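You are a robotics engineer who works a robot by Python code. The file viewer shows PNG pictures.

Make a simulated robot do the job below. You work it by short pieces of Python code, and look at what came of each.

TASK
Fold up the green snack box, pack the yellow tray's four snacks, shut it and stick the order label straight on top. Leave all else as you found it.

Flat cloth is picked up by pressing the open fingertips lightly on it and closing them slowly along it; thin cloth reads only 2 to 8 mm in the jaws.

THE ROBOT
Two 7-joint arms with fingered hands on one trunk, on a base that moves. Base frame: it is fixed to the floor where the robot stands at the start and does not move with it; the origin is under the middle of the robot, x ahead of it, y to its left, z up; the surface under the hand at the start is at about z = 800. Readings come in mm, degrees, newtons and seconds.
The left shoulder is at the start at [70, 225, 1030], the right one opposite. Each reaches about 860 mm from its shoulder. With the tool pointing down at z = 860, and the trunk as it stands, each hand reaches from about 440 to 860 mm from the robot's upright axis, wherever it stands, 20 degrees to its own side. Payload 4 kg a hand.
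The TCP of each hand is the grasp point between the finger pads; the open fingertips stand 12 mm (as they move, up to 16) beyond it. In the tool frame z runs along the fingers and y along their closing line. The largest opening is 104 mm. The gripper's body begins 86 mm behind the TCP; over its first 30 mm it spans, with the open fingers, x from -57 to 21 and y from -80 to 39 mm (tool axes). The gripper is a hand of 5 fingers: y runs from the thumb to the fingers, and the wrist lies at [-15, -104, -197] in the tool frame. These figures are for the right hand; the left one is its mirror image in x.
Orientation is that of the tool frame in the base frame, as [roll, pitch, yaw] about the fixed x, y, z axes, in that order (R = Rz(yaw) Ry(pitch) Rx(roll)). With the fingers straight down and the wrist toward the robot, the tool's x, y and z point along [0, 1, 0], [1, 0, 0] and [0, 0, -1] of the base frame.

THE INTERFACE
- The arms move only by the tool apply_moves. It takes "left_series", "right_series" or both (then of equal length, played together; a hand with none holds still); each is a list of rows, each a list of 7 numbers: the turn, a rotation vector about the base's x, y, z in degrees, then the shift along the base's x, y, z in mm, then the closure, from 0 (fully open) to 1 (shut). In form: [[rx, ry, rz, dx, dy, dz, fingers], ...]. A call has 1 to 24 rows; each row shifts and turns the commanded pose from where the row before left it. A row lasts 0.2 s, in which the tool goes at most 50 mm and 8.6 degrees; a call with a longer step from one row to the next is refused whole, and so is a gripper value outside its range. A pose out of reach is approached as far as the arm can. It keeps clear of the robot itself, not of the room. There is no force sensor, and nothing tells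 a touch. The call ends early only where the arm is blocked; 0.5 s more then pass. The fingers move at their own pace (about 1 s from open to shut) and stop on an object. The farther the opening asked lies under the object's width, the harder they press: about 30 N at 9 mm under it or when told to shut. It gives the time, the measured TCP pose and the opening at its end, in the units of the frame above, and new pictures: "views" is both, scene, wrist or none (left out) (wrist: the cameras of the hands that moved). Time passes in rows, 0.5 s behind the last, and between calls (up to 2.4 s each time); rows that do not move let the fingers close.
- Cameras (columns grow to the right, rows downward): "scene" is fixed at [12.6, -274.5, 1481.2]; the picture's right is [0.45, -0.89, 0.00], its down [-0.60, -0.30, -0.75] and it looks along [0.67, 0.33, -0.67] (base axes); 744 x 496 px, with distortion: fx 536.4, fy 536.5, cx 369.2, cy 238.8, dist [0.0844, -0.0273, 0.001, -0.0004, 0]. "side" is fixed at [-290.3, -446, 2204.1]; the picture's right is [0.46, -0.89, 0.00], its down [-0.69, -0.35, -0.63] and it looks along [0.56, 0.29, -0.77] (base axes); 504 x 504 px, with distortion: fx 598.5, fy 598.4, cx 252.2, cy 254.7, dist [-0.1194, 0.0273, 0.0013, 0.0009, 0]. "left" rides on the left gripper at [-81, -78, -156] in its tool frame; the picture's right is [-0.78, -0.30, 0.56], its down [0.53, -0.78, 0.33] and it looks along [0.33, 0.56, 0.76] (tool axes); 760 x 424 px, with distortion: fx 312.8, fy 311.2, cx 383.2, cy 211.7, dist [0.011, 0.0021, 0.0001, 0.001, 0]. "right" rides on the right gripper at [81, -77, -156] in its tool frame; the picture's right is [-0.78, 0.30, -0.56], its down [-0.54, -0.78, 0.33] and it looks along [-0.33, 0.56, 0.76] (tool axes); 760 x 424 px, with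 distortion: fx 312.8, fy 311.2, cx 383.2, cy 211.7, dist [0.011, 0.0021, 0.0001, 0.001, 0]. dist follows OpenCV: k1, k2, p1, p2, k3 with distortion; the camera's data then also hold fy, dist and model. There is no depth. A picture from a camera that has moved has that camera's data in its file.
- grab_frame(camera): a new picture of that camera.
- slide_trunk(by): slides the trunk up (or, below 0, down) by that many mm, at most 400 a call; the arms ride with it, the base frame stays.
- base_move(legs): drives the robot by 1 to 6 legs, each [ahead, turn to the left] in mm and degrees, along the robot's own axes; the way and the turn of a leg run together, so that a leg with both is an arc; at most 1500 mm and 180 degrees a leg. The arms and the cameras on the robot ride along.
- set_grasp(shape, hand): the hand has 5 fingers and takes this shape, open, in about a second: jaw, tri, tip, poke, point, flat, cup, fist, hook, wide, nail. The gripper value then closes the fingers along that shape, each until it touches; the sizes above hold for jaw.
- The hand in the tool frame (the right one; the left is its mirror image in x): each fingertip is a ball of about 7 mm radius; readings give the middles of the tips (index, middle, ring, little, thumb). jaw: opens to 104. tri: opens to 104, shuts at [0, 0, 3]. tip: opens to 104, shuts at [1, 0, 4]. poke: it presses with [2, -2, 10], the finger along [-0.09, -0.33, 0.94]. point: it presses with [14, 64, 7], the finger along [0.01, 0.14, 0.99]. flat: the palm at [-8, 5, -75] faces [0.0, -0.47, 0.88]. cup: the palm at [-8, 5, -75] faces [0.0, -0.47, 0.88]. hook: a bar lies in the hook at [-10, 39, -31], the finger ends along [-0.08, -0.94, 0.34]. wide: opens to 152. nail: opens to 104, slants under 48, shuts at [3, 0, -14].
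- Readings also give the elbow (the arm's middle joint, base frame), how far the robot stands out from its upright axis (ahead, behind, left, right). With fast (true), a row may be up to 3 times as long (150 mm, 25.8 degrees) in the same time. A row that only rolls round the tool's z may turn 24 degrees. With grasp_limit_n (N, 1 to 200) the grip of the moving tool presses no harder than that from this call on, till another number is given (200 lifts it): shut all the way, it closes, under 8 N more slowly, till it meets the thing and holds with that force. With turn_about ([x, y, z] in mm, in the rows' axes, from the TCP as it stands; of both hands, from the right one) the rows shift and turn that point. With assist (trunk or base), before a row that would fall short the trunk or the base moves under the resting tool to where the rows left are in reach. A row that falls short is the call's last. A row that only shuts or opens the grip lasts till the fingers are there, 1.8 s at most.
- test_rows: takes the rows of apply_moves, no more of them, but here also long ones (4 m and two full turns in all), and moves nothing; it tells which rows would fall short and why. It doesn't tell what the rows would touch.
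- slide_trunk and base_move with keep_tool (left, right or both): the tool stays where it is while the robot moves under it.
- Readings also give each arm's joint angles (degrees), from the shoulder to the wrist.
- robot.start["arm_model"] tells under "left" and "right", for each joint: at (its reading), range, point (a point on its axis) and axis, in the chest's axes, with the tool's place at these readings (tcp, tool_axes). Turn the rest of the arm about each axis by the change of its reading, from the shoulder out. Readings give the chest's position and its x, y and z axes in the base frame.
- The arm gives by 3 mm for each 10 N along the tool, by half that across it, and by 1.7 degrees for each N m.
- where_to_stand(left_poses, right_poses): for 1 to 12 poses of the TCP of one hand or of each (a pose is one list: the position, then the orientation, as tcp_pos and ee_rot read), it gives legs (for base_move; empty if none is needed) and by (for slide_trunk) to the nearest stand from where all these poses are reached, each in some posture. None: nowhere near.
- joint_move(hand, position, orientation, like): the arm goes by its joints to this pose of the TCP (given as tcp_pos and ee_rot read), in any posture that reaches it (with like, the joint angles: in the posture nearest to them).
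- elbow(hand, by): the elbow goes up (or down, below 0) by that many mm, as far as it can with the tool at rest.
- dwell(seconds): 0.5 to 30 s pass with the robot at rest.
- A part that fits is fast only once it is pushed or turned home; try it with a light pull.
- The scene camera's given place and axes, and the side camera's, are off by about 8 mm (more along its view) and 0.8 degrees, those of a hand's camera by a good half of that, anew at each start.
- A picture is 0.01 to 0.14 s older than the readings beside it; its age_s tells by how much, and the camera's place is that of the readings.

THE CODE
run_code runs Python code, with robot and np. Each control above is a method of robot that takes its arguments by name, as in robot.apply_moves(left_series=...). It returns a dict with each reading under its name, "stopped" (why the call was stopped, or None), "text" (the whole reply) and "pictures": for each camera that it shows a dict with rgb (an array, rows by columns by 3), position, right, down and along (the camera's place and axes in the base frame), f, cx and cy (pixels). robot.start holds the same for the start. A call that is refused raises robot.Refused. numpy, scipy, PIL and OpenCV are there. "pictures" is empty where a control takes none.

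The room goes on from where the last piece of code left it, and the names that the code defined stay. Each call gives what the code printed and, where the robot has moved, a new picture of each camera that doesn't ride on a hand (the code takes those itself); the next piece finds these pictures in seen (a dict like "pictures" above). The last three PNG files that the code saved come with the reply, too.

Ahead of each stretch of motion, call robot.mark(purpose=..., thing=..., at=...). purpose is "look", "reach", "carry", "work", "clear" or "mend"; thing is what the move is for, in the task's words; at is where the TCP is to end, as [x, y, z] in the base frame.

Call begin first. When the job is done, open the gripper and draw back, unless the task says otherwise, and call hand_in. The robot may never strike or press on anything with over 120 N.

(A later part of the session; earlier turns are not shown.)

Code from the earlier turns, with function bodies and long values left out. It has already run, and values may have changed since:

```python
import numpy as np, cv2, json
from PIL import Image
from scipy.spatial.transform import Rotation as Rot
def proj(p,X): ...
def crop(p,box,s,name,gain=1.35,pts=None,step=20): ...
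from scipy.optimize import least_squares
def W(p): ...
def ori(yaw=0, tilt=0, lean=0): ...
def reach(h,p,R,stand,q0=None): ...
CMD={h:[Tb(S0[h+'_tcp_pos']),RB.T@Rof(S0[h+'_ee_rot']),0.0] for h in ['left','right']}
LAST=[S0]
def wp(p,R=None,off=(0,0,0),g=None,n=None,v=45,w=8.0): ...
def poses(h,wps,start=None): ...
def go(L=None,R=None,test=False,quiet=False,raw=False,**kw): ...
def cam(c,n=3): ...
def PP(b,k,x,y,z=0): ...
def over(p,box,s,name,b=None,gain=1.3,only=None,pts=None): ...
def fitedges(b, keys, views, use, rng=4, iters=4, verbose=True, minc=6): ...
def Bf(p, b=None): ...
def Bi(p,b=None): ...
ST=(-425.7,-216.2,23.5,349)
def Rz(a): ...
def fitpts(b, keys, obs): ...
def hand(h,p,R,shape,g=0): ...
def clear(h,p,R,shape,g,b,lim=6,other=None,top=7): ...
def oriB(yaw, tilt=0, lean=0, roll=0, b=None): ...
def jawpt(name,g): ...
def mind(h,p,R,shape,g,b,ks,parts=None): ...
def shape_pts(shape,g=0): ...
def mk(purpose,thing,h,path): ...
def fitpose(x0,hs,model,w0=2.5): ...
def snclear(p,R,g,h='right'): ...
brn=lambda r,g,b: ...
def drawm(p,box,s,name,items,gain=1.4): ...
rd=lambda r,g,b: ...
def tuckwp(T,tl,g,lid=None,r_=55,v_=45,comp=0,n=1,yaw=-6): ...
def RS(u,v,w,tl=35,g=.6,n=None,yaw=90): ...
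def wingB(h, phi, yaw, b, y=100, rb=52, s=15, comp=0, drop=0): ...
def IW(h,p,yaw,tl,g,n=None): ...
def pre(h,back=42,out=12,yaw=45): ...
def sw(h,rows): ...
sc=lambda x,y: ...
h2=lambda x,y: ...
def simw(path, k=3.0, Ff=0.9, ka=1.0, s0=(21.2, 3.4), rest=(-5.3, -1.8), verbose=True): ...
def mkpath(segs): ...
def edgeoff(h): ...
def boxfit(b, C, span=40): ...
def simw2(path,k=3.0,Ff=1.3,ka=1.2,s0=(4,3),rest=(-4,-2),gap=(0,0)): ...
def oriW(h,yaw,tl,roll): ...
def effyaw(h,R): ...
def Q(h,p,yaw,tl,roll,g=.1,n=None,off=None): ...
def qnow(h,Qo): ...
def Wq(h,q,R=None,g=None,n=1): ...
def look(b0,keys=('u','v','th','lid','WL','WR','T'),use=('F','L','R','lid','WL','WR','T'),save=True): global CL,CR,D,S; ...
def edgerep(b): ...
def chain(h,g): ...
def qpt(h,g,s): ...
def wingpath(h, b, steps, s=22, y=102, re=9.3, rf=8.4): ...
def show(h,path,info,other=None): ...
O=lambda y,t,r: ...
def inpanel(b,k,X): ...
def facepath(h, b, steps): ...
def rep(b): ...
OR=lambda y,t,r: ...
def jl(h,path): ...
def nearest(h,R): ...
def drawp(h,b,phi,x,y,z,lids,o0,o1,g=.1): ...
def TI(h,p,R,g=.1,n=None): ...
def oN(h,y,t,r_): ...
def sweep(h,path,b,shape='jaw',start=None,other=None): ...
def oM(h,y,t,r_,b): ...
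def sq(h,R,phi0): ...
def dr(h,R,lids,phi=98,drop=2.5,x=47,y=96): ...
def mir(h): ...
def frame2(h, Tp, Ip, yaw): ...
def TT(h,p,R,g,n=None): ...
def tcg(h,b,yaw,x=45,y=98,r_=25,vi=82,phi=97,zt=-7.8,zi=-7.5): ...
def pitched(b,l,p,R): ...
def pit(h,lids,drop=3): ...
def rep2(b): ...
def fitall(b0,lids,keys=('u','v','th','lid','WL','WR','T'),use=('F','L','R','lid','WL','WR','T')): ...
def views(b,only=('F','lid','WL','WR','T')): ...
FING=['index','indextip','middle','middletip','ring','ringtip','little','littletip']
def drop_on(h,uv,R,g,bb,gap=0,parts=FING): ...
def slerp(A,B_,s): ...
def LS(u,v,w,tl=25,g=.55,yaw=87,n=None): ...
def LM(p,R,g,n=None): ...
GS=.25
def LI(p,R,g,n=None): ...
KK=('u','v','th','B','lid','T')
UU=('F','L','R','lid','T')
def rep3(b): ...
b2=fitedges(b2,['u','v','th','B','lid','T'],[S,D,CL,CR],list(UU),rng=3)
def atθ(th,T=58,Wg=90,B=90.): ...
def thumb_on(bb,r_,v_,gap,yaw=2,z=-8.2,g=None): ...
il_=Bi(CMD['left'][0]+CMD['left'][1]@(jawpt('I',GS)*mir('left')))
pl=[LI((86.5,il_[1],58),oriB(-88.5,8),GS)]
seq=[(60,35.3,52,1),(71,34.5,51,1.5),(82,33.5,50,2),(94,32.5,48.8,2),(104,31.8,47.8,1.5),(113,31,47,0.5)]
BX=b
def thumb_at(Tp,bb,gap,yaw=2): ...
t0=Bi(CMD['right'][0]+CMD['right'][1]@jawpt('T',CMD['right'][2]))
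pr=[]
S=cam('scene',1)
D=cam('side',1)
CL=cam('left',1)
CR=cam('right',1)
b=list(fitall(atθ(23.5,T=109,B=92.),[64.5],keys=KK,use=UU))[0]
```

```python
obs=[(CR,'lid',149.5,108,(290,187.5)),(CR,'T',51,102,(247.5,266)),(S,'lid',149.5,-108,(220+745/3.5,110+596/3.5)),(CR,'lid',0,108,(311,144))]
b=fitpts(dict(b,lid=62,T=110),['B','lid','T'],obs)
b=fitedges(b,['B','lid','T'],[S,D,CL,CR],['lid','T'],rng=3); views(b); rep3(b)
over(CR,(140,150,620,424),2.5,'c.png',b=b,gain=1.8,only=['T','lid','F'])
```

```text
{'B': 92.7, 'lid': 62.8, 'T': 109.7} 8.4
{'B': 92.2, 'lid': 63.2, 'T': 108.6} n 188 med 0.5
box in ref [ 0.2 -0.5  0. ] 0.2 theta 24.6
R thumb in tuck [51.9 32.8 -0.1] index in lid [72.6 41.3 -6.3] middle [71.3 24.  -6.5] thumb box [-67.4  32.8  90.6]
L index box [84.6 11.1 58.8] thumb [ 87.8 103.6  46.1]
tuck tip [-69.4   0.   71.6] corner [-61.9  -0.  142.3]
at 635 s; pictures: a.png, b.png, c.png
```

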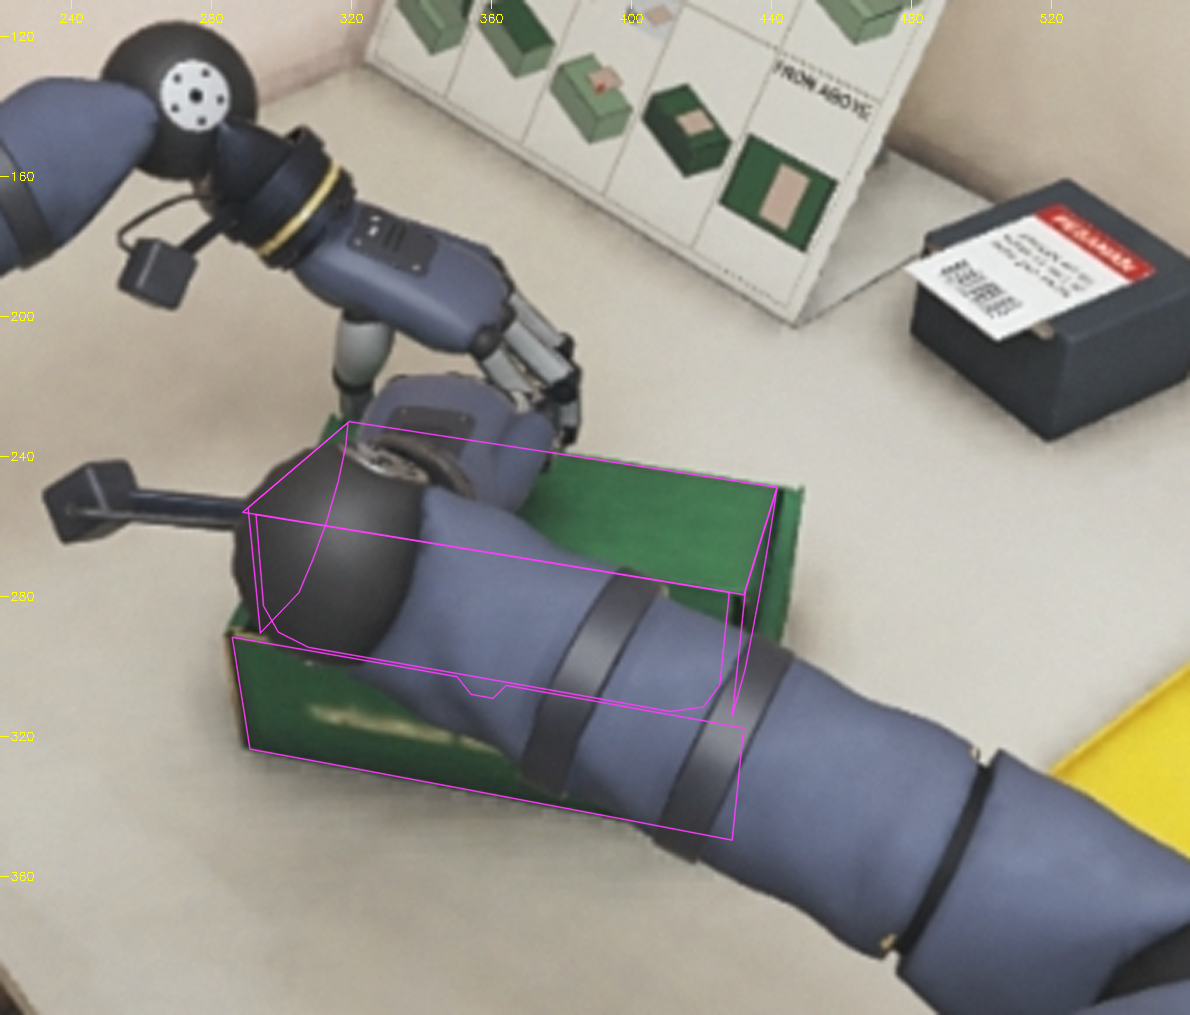

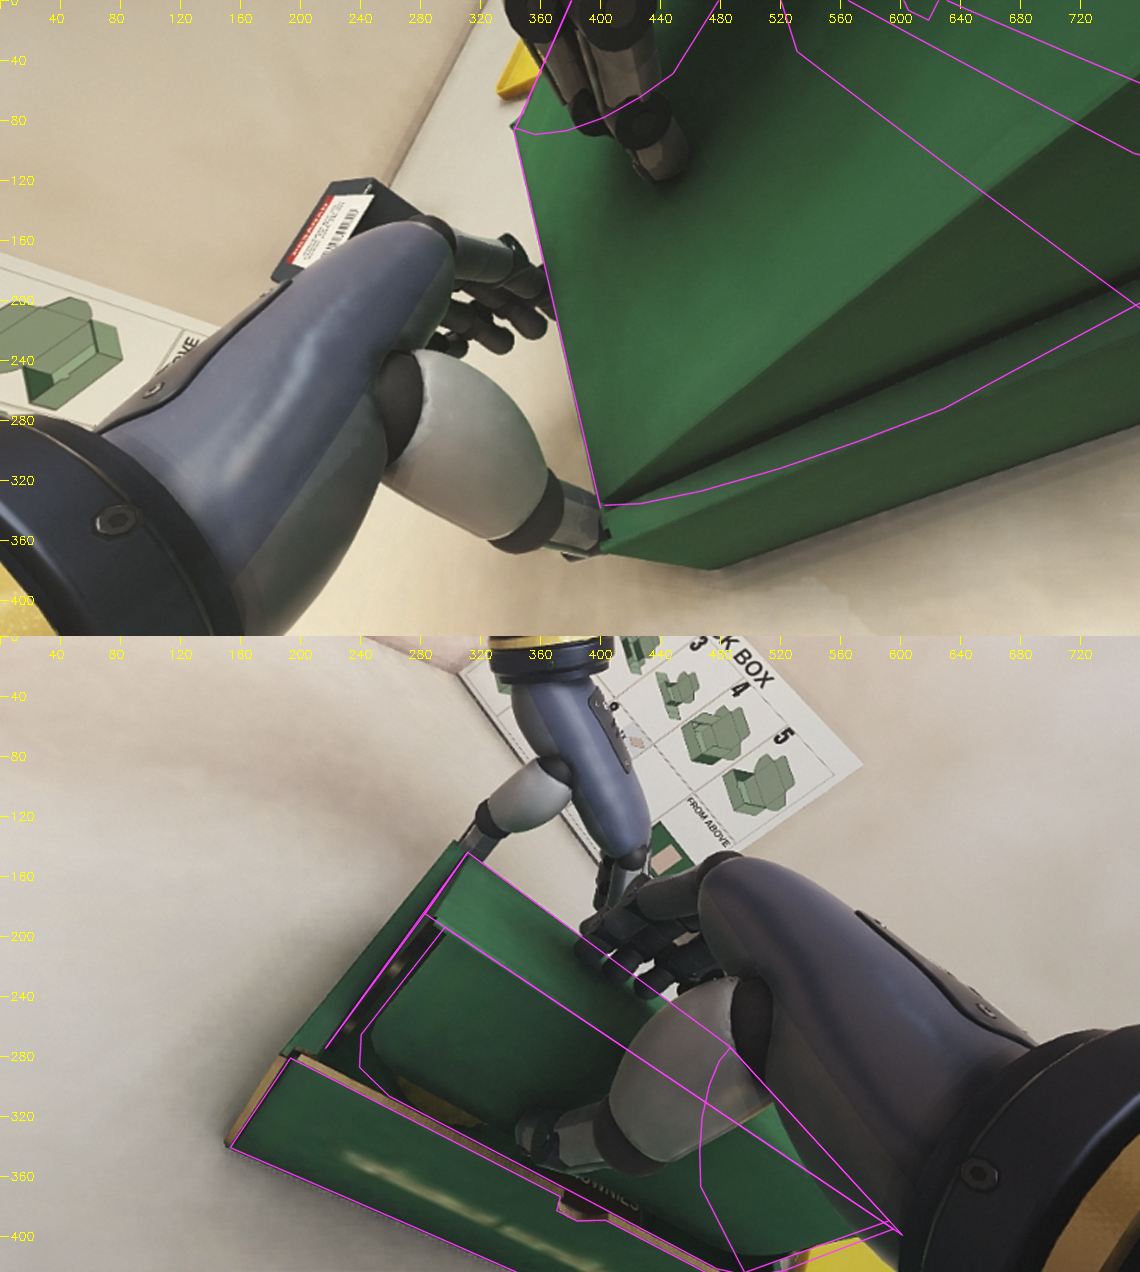

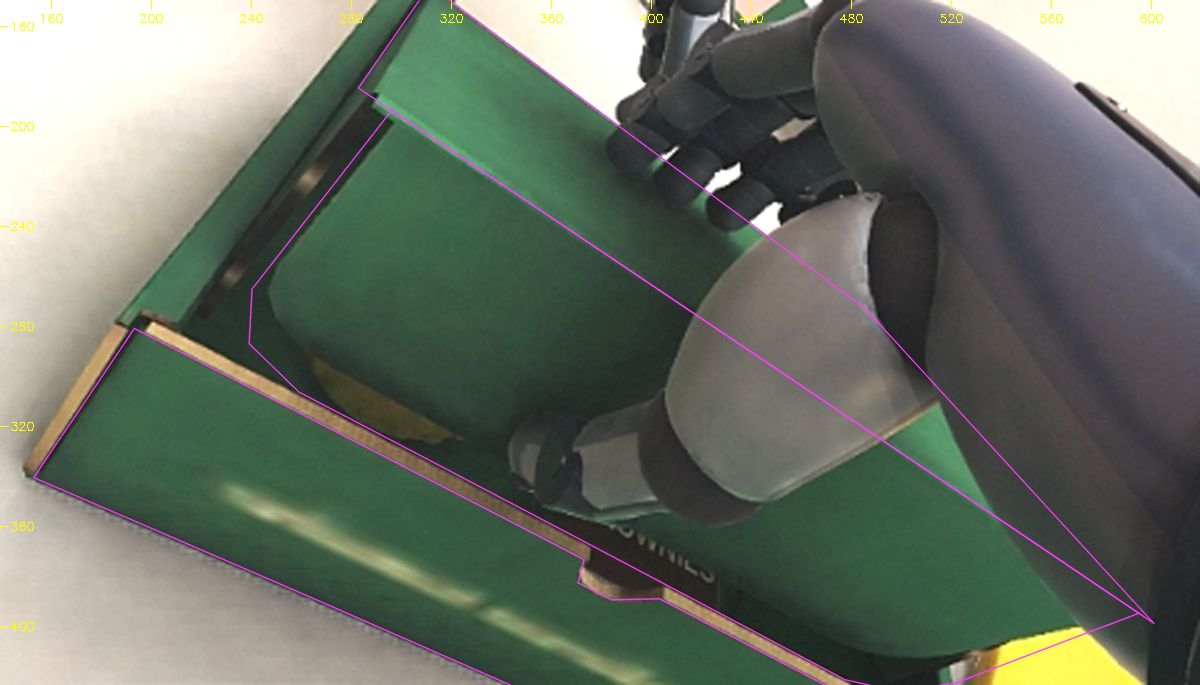

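```python
BX=dict(b,T=116)
gc=CMD['right'][2]
def RM(th,y,tl,g,pen=3,v=24,yaw=2):
    bb=atθ(th,100,B=92.); return wp(PP(bb,'lid',y,v,-(8.2-pen)),oriB(yaw,tl),off=jawpt('M',g),g=g,n=None,v=48,w=8.4),bb
st=[(20.5,72,13,gc,2.5),(17,74,8,.05,3),(13,76,5,.05,3),(7,78,8,.05,3.5),(2,80,10,.05,4),(-1,80,10,.05,4.5)]
pr=[]
for a in st:
    k,bb=RM(*a); pr.append(k); p=k['p']-k['R']@k['off']; print(a[0],Bi(k['p']).round(0),'thumb',Bi(p+k['R']@jawpt('T',k['g'])).round(0),clear('right',p,k['R'],'jaw',k['g'],bb,lim=7,other=hand('left',*CMD['left'][:2],'jaw',GS)))
t=go(R=pr,test=True)
if 'every row is in reach' in t['text']:
    mk('work','lid of the snack box','right',pr)
    r=go(R=pr)
    BREF=dict(BX)
    S=cam('scene',1); D=cam('side',1); CL=cam('left',1); CR=cam('right',1)
    b=list(fitall(atθ(1,T=90,B=91.),[88],keys=('u','v','th','B','lid'),use=('F','L','R','lid')))[0]; views(b,only=('F','lid')); rep3(b)
    crop(CR,(140,130,620,424),2.5,'c.png',gain=1.8)
```

```text
20.5 [  9.  24. 111.] thumb [-71.  32.  94.] thumbtip/T:-7 middletip/lid:-3 indextip/lid:-2 thumb/T:0 ringtip/lid:2 thumb/lid:6
17 [  5.  24. 107.] thumb [-108.   31.   93.] middletip/lid:-3 indextip/lid:-2 ringtip/lid:1
13 [  1.  24. 102.] thumb [-112.   31.   94.] middletip/lid:-3 indextip/lid:-2 ringtip/lid:1
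7 [-3. 24. 94.] thumb [-115.   31.   80.] middletip/lid:-4 indextip/lid:-3 ringtip/lid:1
2 [-6. 24. 87.] thumb [-118.   31.   69.] middletip/lid:-4 indextip/lid:-3 ringtip/lid:0
-1 [-6. 24. 82.] thumb [-118.   31.   65.] indextip/lid:-4 middletip/lid:-4 ringtip/lid:0
6 rows; every row is in reach
right fingertips at the last pose, as now bent (base frame): [[527.0, 35.0, 881.0], [531.0, 18.0, 881.0], [535.0, 2.0, 885.0], [538.0, -12.0, 898.0], [450.0, 8.0, 868.0]]
t636.8 right tcp [17.  -2.2 79.5] err [1.8 0.3 3. ] rot [ 0.3 -0.5  0.2] w 96.2 q [61, 23, -79, 119, 20, -88, 72] elb [  24. -384.  201.] chest 1147.7
    tips [[56.6, 36.6, 85.8], [70.4, 25.9, 88.3], [-26.6, -37.1, 67.4]] tool [[6.1, 55.3, 3.9], [-10.9, 60.0, 2.3], [-0.6, -57.1, 1.6]]
88 -> {'u': 83.5, 'v': 5.7, 'th': 36.0, 'B': 92.1, 'lid': 86.2} n 600 med 0.52
box in ref [-2.2 -0.4  0. ] 0.1 theta 1.7
R thumb in tuck [ 18.   30.1 -38.5] index in lid [78.  40.8 -3.6] middle [73.1 24.  -6.2] thumb box [-114.3   30.1   67.4]
L index box [86.6 10.5 57.7] thumb [ 90.3 103.6  45.9]
tuck tip [-77.4   0.   13.3] corner [-75.3  -0.   84.3]
at 637 s; pictures: scene, side, a.png, b.png, c.png
```

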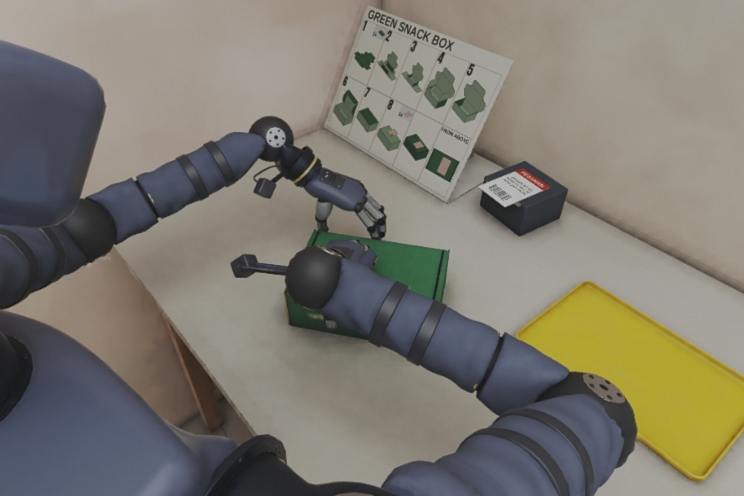

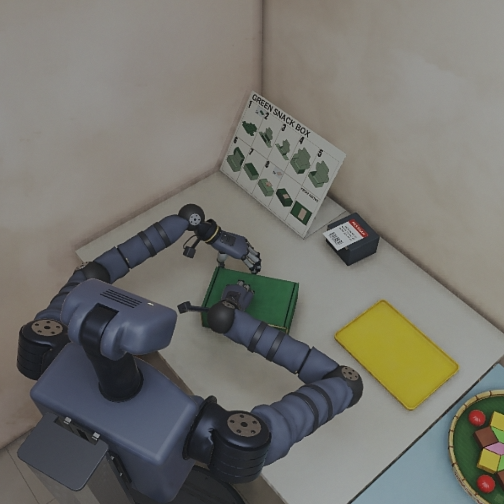

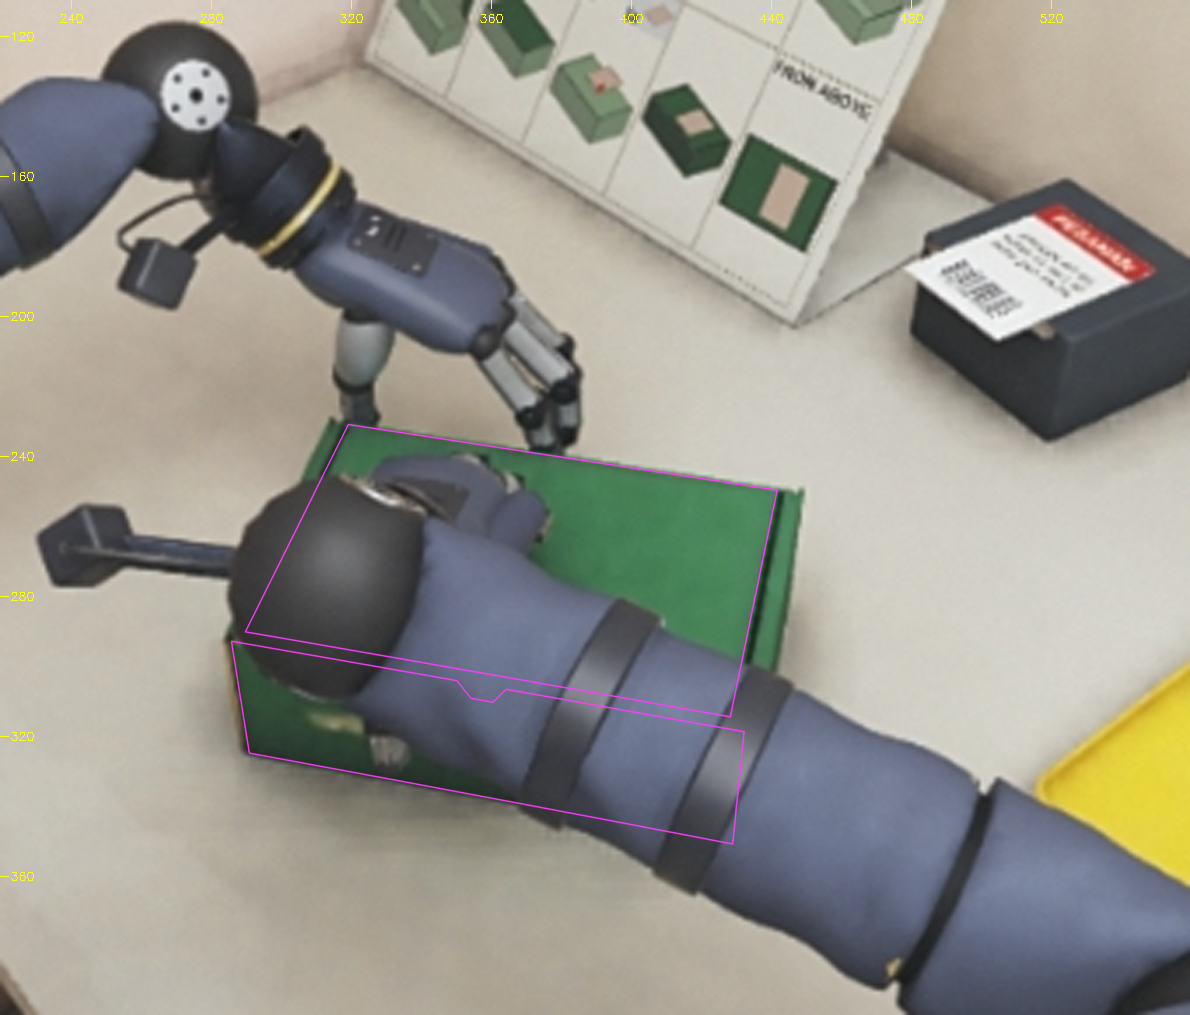

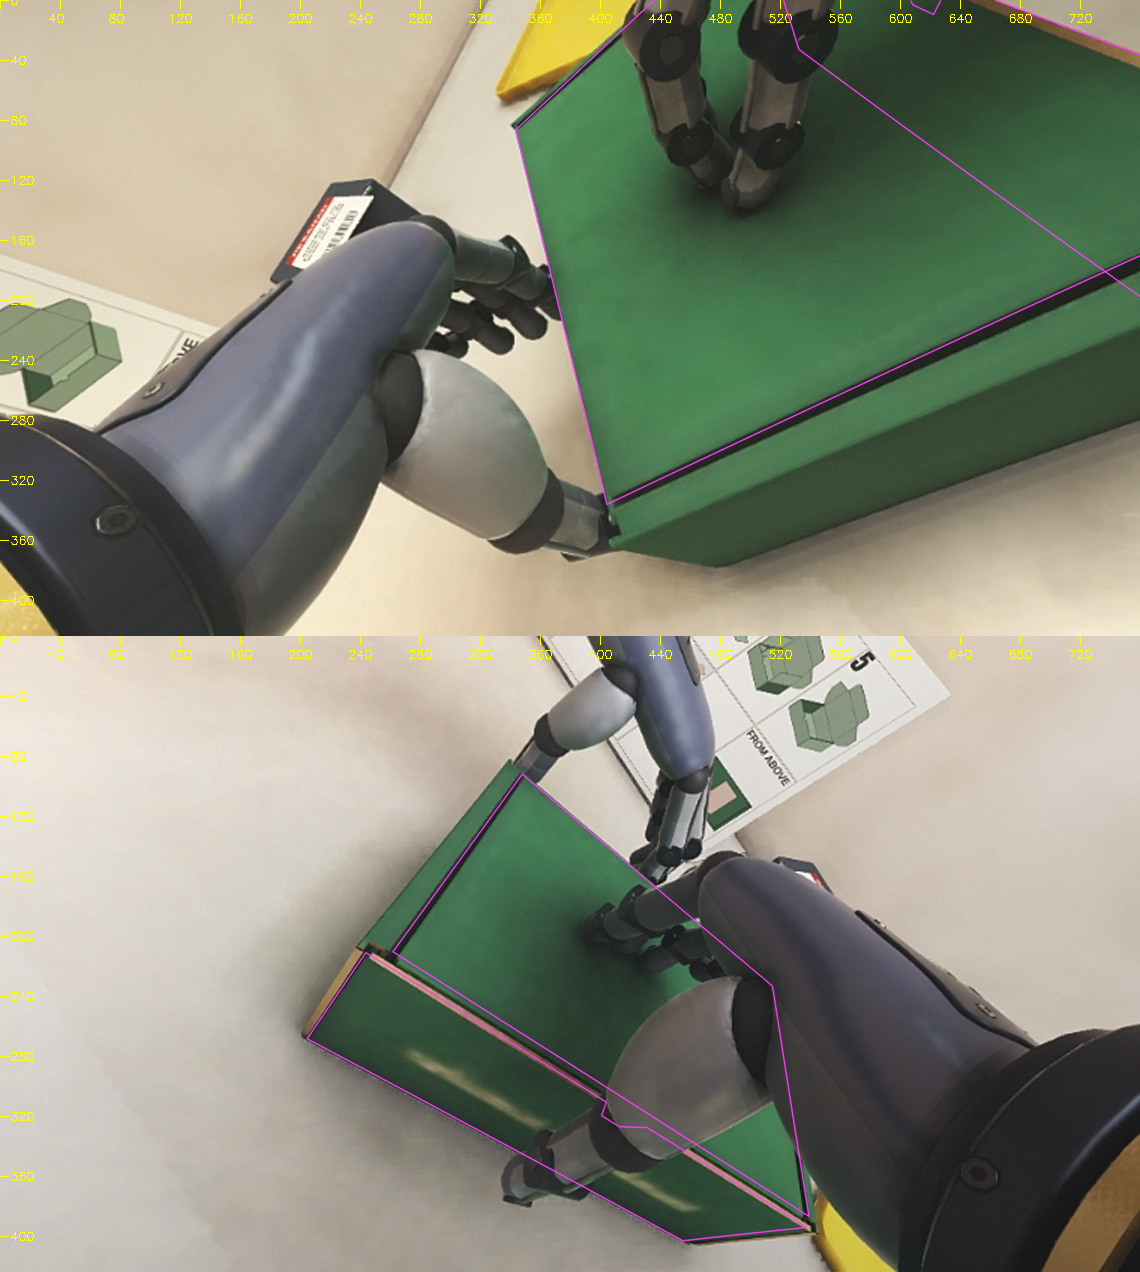

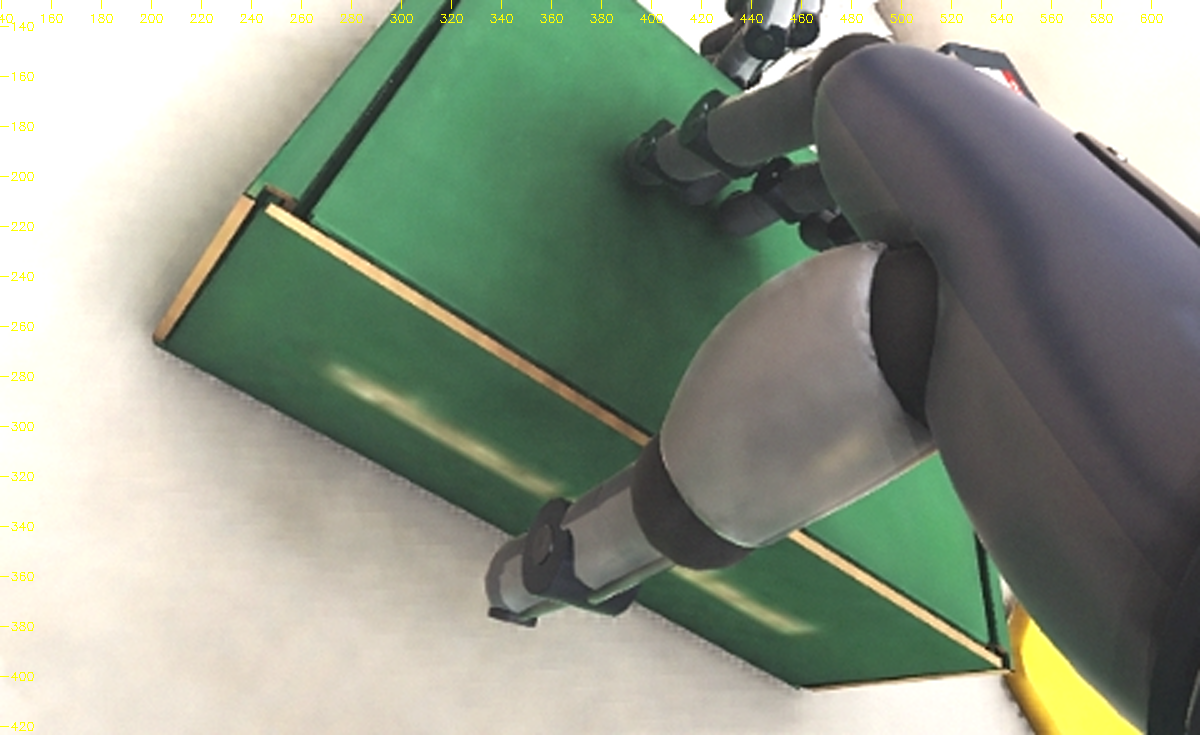

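```python
BX=dict(b,lid=180-b['B'],T=90,WL=90,WR=90)
S=cam('scene',6); D=cam('side',6); CL=cam('left',4)
a=crop(S,(470,150,580,245),8,None,gain=1.3); c=crop(D,(312,200,392,269),11,None,gain=1.3)
Image.fromarray(np.vstack([a,c[:,:a.shape[1]]])).save('a.png')
crop(CL,(170,105,280,200),9,'b.png',gain=1.2)
crop(S,(420,135,470,185),16,'c.png',gain=1.4,step=10)
```

```text
at 637 s; pictures: a.png, b.png, c.png
```

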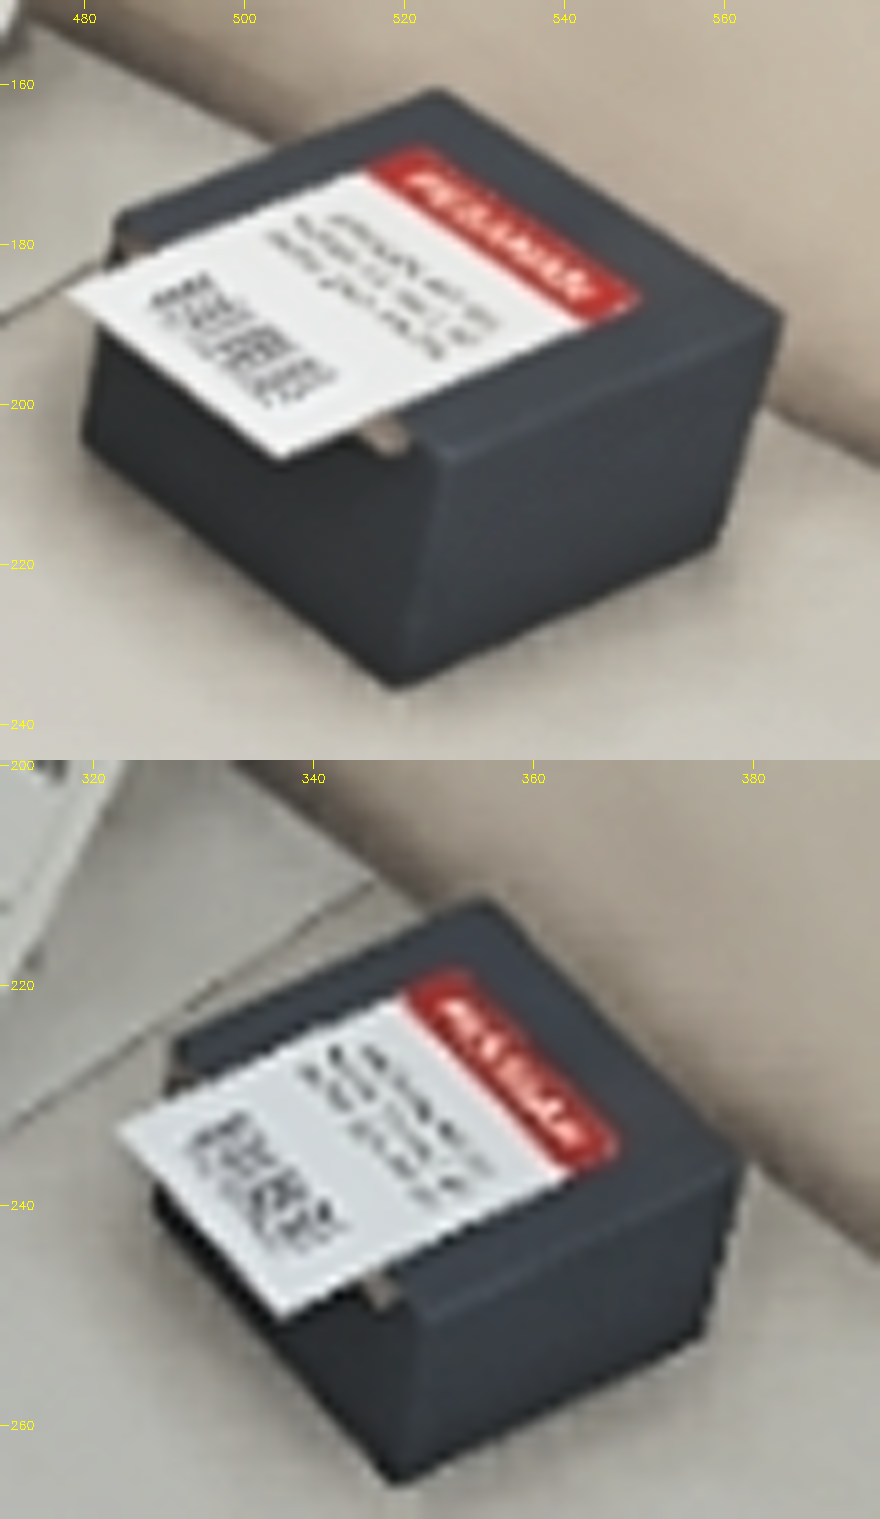

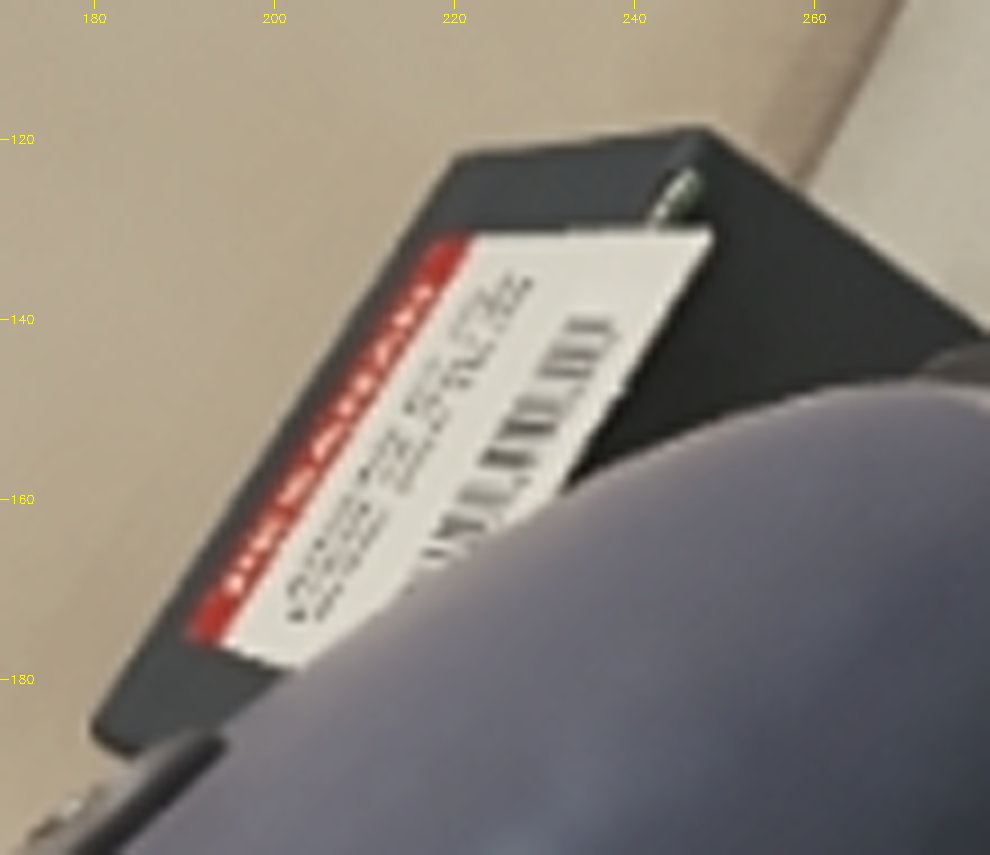

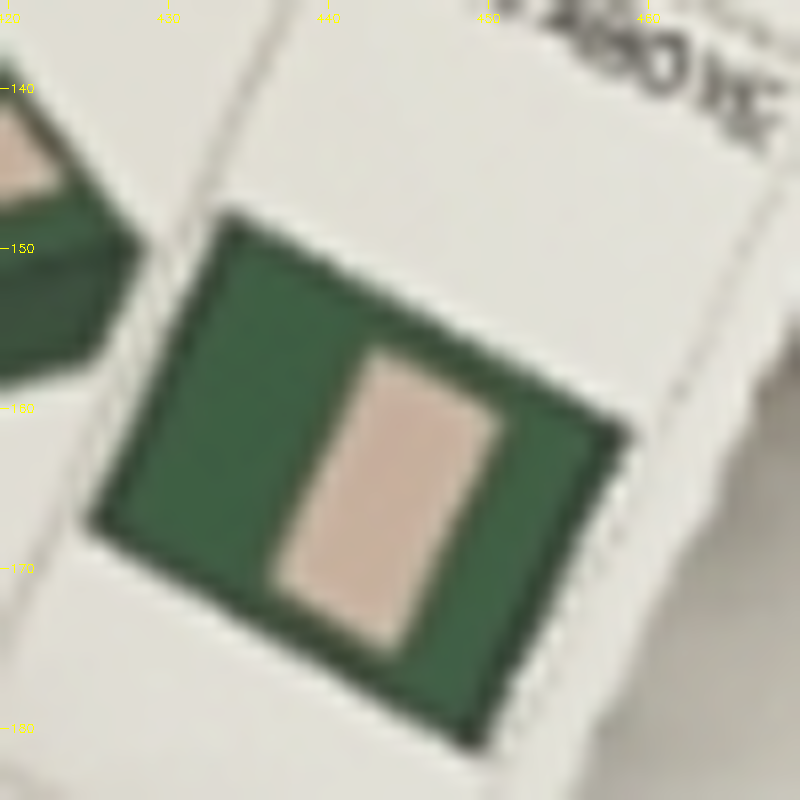

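```python
sx=lambda X,Y:np.array([470+X/8-.5,150+Y/8-.5]); dx=lambda X,Y:np.array([312+X/11-.5,200+(Y-760)/11-.5]); lx=lambda X,Y:np.array([170+X/9-.5,105+Y/9-.5])
LO={'NL':[(S,sx(62,291)),(D,dx(114,1127))],'NR':[(S,sx(279,460)),(D,dx(278,1316)),(CL,lx(714,227))],'FR':[(S,sx(642,296)),(D,dx(622,1140)),(CL,lx(428,231))],'FL':[(S,sx(416,141)),(D,dx(455,963)),(CL,lx(178,638))]}
def labpts(x):
    R=Rot.from_euler('ZYX',x[3:6],degrees=True).as_matrix(); L_,Wd=x[6:8]
    return {k:x[:3]+R@[a*L_/2,c*Wd/2,0] for k,(a,c) in dict(NL=(-1,1),NR=(-1,-1),FR=(1,-1),FL=(1,1)).items()}
def f(x): P=labpts(x); return np.concatenate([proj(c,W(P[k]))-uv for k in LO for c,uv in LO[k]])
s=least_squares(f,[447,0,72,-11,0,0,113,75]); print(s.x.round(1),np.abs(s.fun).round(1)); LAB=s.x; print({k:v.round(1) for k,v in labpts(s.x).items()})
def tri(obs):
    s=least_squares(lambda p:np.concatenate([proj(c,W(p))-uv for c,uv in obs]),[450,0,60]); return s.x.round(1),np.abs(s.fun).max().round(1)
print('printer top FR',tri([(S,sx(445,455)),(D,dx(425,1312)),(CL,lx(700,133))]),'bottom FR',tri([(S,sx(398,692)),(D,dx(400,1488))]),'top FL',tri([(S,sx(115,213)),(D,dx(172,1045))]),'top BR',tri([(S,sx(785,315)),(D,dx(748,1160)),(CL,lx(457,155))]),'bar end',tri([(S,sx(402,443)),(D,dx(388,1296)),(CL,lx(690,177))]))
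Hm=cv2.getPerspectiveTransform(np.float32([(225,205),(635,432),(480,755),(80,522)]),np.float32([(78,119),(78,-119),(-78,-119),(-78,119)]))
print(cv2.perspectiveTransform(np.float32([[(372,345),(503,417),(392,657),(268,585)]]),Hm).round(1))
```

```text
[446.7   0.1  74.8  -9.3  -1.   -0.2 114.1  77.7] [0.1 0.3 0.3 0.4 0.1 0.  0.  0.3 0.6 0.2 0.5 0.2 0.  0.9 0.2 0.2 0.1 0.5 0.4 0.6 0.8 0. ]
{'NL': array([396.8,  47.7,  73.7]), 'NR': array([384.2, -29. ,  73.9]), 'FR': array([496.7, -47.5,  76. ]), 'FL': array([509.3,  29.3,  75.7])}
printer top FR (array([414.4, -53. ,  72.3]), np.float64(0.7)) bottom FR (array([417.6, -53.1,  -0.9]), np.float64(0.1)) top FL (array([430.1,  59.3,  75.7]), np.float64(0.2)) top BR (array([520.8, -71. ,  72.2]), np.float64(0.6)) bar end (array([410.1, -44. ,  72.3]), np.float64(1.1))
[[[ 55.5  19.4]
  [ 55.9 -56.4]
  [-60.  -57.6]
  [-59.9  15.6]]]
at 637 s; pictures: none, as the robot has not moved
```

```python
print(ST); print({k:LAST[0][k] for k in LAST[0] if 'stand' in k or 'trunk' in k or 'chest' in k})
N_,C_,R_=shape_pts('jaw',.6); print({str(n):(C_[N_==n].round(0).tolist(),R_[N_==n].round(0).tolist()) for n in set(N_) if n in('wrist','camera','forearm','cuff','boom')}, set(map(str,N_)))
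Rl=Rz(LAB[3]); NE=LAB[:3]+Rl@[-LAB[6]/2,0,0]; NE[2]=73.8; print(NE)
def boxd(X):
    q=np.abs(np.array([Bi(x) for x in X])-[0,0,40.5])-[79,120,41]; return np.linalg.norm(np.maximum(q,0),axis=1)+np.minimum(q.max(1),0)
for yaw in (-9,5,20,35):
  for tl in (40,45,50,55):
    R=ori(yaw,tl); p=NE+Rl@[13,0,0]
    N,X,Rr=hand('right',p,R,'jaw',.62); d=boxd(X)-Rr; i=d.argmin()
    wr=p+R@[-15,-104,-197]
    out=[]
    for zc in (ST[3],ST[3]-120,ST[3]-200):
        q,ep,er,pts=reach('right',p,R,(*ST[:3],zc),np.array([50,20,-50,40,60,-30,20.])); out.append((round(float(ep),1),int(q[3])))
    print(yaw,tl,'box',N[i],round(d[i]),'wrist',wr.round(0),round(float(boxd([wr])[0])),out)
```

```text
(-425.7, -216.2, 23.5, 349)
{'trunk travel left (down, up)': [-645.0, 295.0], 'stands out': [694.0, 270.0, 426.0, 400.0], 'chest position': [0.4, -1.3, 1147.7], 'chest axes': [[1.0, 0.0, -0.0002], [0.0, 1.0, -0.0001], [0.0002, 0.0001, 1.0]]}
{'wrist': ([[-15.0, -104.0, -197.0], [-15.0, -104.0, -198.0]], [48.0, 48.0]), 'camera': ([[84.0, -82.0, -163.0], [86.0, -86.0, -168.0], [80.0, -85.0, -166.0], [74.0, -84.0, -165.0], [68.0, -84.0, -165.0], [62.0, -83.0, -164.0], [56.0, -83.0, -163.0], [49.0, -82.0, -163.0], [43.0, -82.0, -162.0], [37.0, -81.0, -161.0], [31.0, -81.0, -161.0], [25.0, -80.0, -160.0]], [23.0, 23.0, 9.0, 9.0, 9.0, 9.0, 9.0, 9.0, 9.0, 9.0, 9.0, 9.0])} {'little', 'littletip', 'middletip', 'palm', 'thenar', 'thumbtip', 'middle', 'index', 'flange', 'ring', 'thumb', 'wrist', 'indextip', 'camera', 'ringtip'}
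[390.46626012   9.3406122   73.8       ]
-9 40 box wrist 32 wrist [197.  25. 158.] 80 [(18.4, 16), (0.0, 25), (0.0, 29)]
-9 45 box wrist 13 wrist [191.  26. 140.] 61 [(22.4, 3), (0.2, 27), (0.0, 33)]
-9 50 box wrist -6 wrist [186.  26. 121.] 42 [(26.5, 2), (0.0, 27), (0.1, 35)]
-9 55 box wrist -24 wrist [183.  27. 102.] 24 [(30.6, 16), (0.0, 25), (0.0, 35)]
5 40 box wrist 28 wrist [199. -26. 158.] 76 [(0.0, 30), (0.0, 47), (0.1, 49)]
5 45 box wrist 10 wrist [193. -26. 140.] 58 [(0.0, 30), (0.0, 48), (0.0, 52)]
5 50 box wrist -9 wrist [188. -27. 121.] 39 [(0.2, 27), (0.0, 49), (0.0, 53)]
5 55 box wrist -28 wrist [184. -27. 102.] 20 [(0.0, 21), (0.0, 48), (0.2, 54)]
20 40 box wrist 32 wrist [215. -77. 158.] 80 [(0.1, 42), (0.0, 55), (0.1, 57)]
20 45 box wrist 14 wrist [208. -80. 140.] 62 [(0.0, 42), (0.0, 57), (0.0, 60)]
20 50 box wrist -3 wrist [204. -81. 121.] 45 [(0.0, 41), (0.0, 57), (0.0, 61)]
20 55 box wrist -19 wrist [201. -82. 102.] 29 [(0.1, 38), (0.1, 57), (0.0, 62)]
35 40 box camera 43 wrist [ 243. -123.  158.] 109 [(0.0, 41), (0.1, 55), (0.0, 57)]
35 45 box camera 27 wrist [ 238. -127.  140.] 97 [(0.2, 41), (0.0, 56), (0.0, 59)]
35 50 box camera 11 wrist [ 234. -130.  121.] 87 [(0.0, 40), (0.0, 57), (0.0, 61)]
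35 55 box camera -5 wrist [ 231. -132.  102.] 80 [(0.0, 37), (0.0, 57), (0.1, 62)]
at 637 s; pictures: none, as the robot has not moved
```

```python
pc,Rc,gc=CMD['right']
pr=[wp(pc+[0,0,10],Rc,g=gc,n=1),wp(pc+[0,0,22],Rc,g=gc,n=1)]
pcl,Rcl,gcl=CMD['left']; il_=Bi(pcl+Rcl@(jawpt('I',gcl)*mir('left')))
RLw=oriB(-80,14)
pl=[LI(il_+[10,4,14],Rcl,GS,1),LI((100,40,120),slerp(Rcl,RLw,.3),.4),LI((35,175,150),RLw,.7)]
for i,(p,R,g) in enumerate(poses('left',pl)): print(i,Bi(p).round(0),clear('left',p,R,'jaw',g,BX,lim=12,other=hand('right',pc+[0,0,22],Rc,'jaw',gc)))
t=go(L=pl,R=pr,test=True)
if 'every row is in reach' in t['text']:
    mk('clear','snack box','right',pr)
    r=go(L=pl,R=pr)
    BREF=dict(BX)
    S=cam('scene'); D=cam('side'); CL=cam('left'); CR=cam('right')
    b=list(fitall(BX,[BX['lid']],keys=('u','v','th','B','lid'),use=('F','L','R','lid')))[0]; views(b,only=('F','lid')); rep3(b)
    crop(CR,(140,130,620,424),2.5,'c.png',gain=1.8)
```

```text
0 [103.  61.  69.] 
1 [103.  70.  93.] 
2 [103.  79. 117.] 
3 [ 81. 119. 127.] 
4 [ 59. 159. 138.] 
5 [ 37. 199. 148.] 
6 rows; every row is in reach
left fingertips at the last pose, as now bent (base frame): [[557.0, 157.0, 957.0], [573.0, 164.0, 957.0], [589.0, 170.0, 961.0], [600.0, 179.0, 975.0], [528.0, 243.0, 936.0]]
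right fingertips at the last pose, as now bent (base frame): [[540.0, 38.0, 906.0], [548.0, 23.0, 907.0], [550.0, 5.0, 910.0], [548.0, -11.0, 927.0], [435.0, 4.0, 888.0]]
t639.2 left tcp [ -6.5 190.8 150.1] err [-3.3  2.8  2. ] rot [-0.2 -0.2 -0.2] w 30.3 q [48, 53, -37, 98, 98, -68, -38] elb [-400.  320.  224.] chest 1147.3
    tips [[6.1, 169.3, 152.0], [17.5, 183.1, 151.7], [-21.6, 205.7, 140.9]] tool [[-6.6, 23.8, 4.1], [11.2, 22.3, 4.0], [0.1, -22.8, 3.7]]
t639.2 right tcp [15.9 -2.3 99.2] err [0.7 0.2 0.7] rot [-0.1 -0.1  0.2] w 94.5 q [64, 23, -78, 120, 24, -90, 72] elb [  30. -383.  215.] chest 1147.3
    tips [[56.0, 36.6, 105.9], [66.9, 23.3, 104.9], [-27.7, -37.3, 87.7]] tool [[5.9, 55.9, 3.0], [-11.3, 56.1, 4.1], [-0.6, -57.1, 1.6]]
87.89935727604094 -> {'u': 83.7, 'v': 5.1, 'th': 36.1, 'B': 91.3, 'lid': 89.9} n 668 med 0.51
box in ref [-0.2 -0.6  0. ] 0.1 theta -1.2
R thumb in tuck [-11.5  31.3 -40.6] index in lid [ 78.6  41.7 -27.5] middle [ 77.6  24.6 -26.5] thumb box [-115.1   31.3   87.7]
L index box [ 34.  178.4 152. ] thumb [ 32.9 224.1 140.9]
tuck tip [-72.8   0.    6. ] corner [-74.2   0.   77. ]
at 639 s; pictures: scene, side, a.png, b.png, c.png
```

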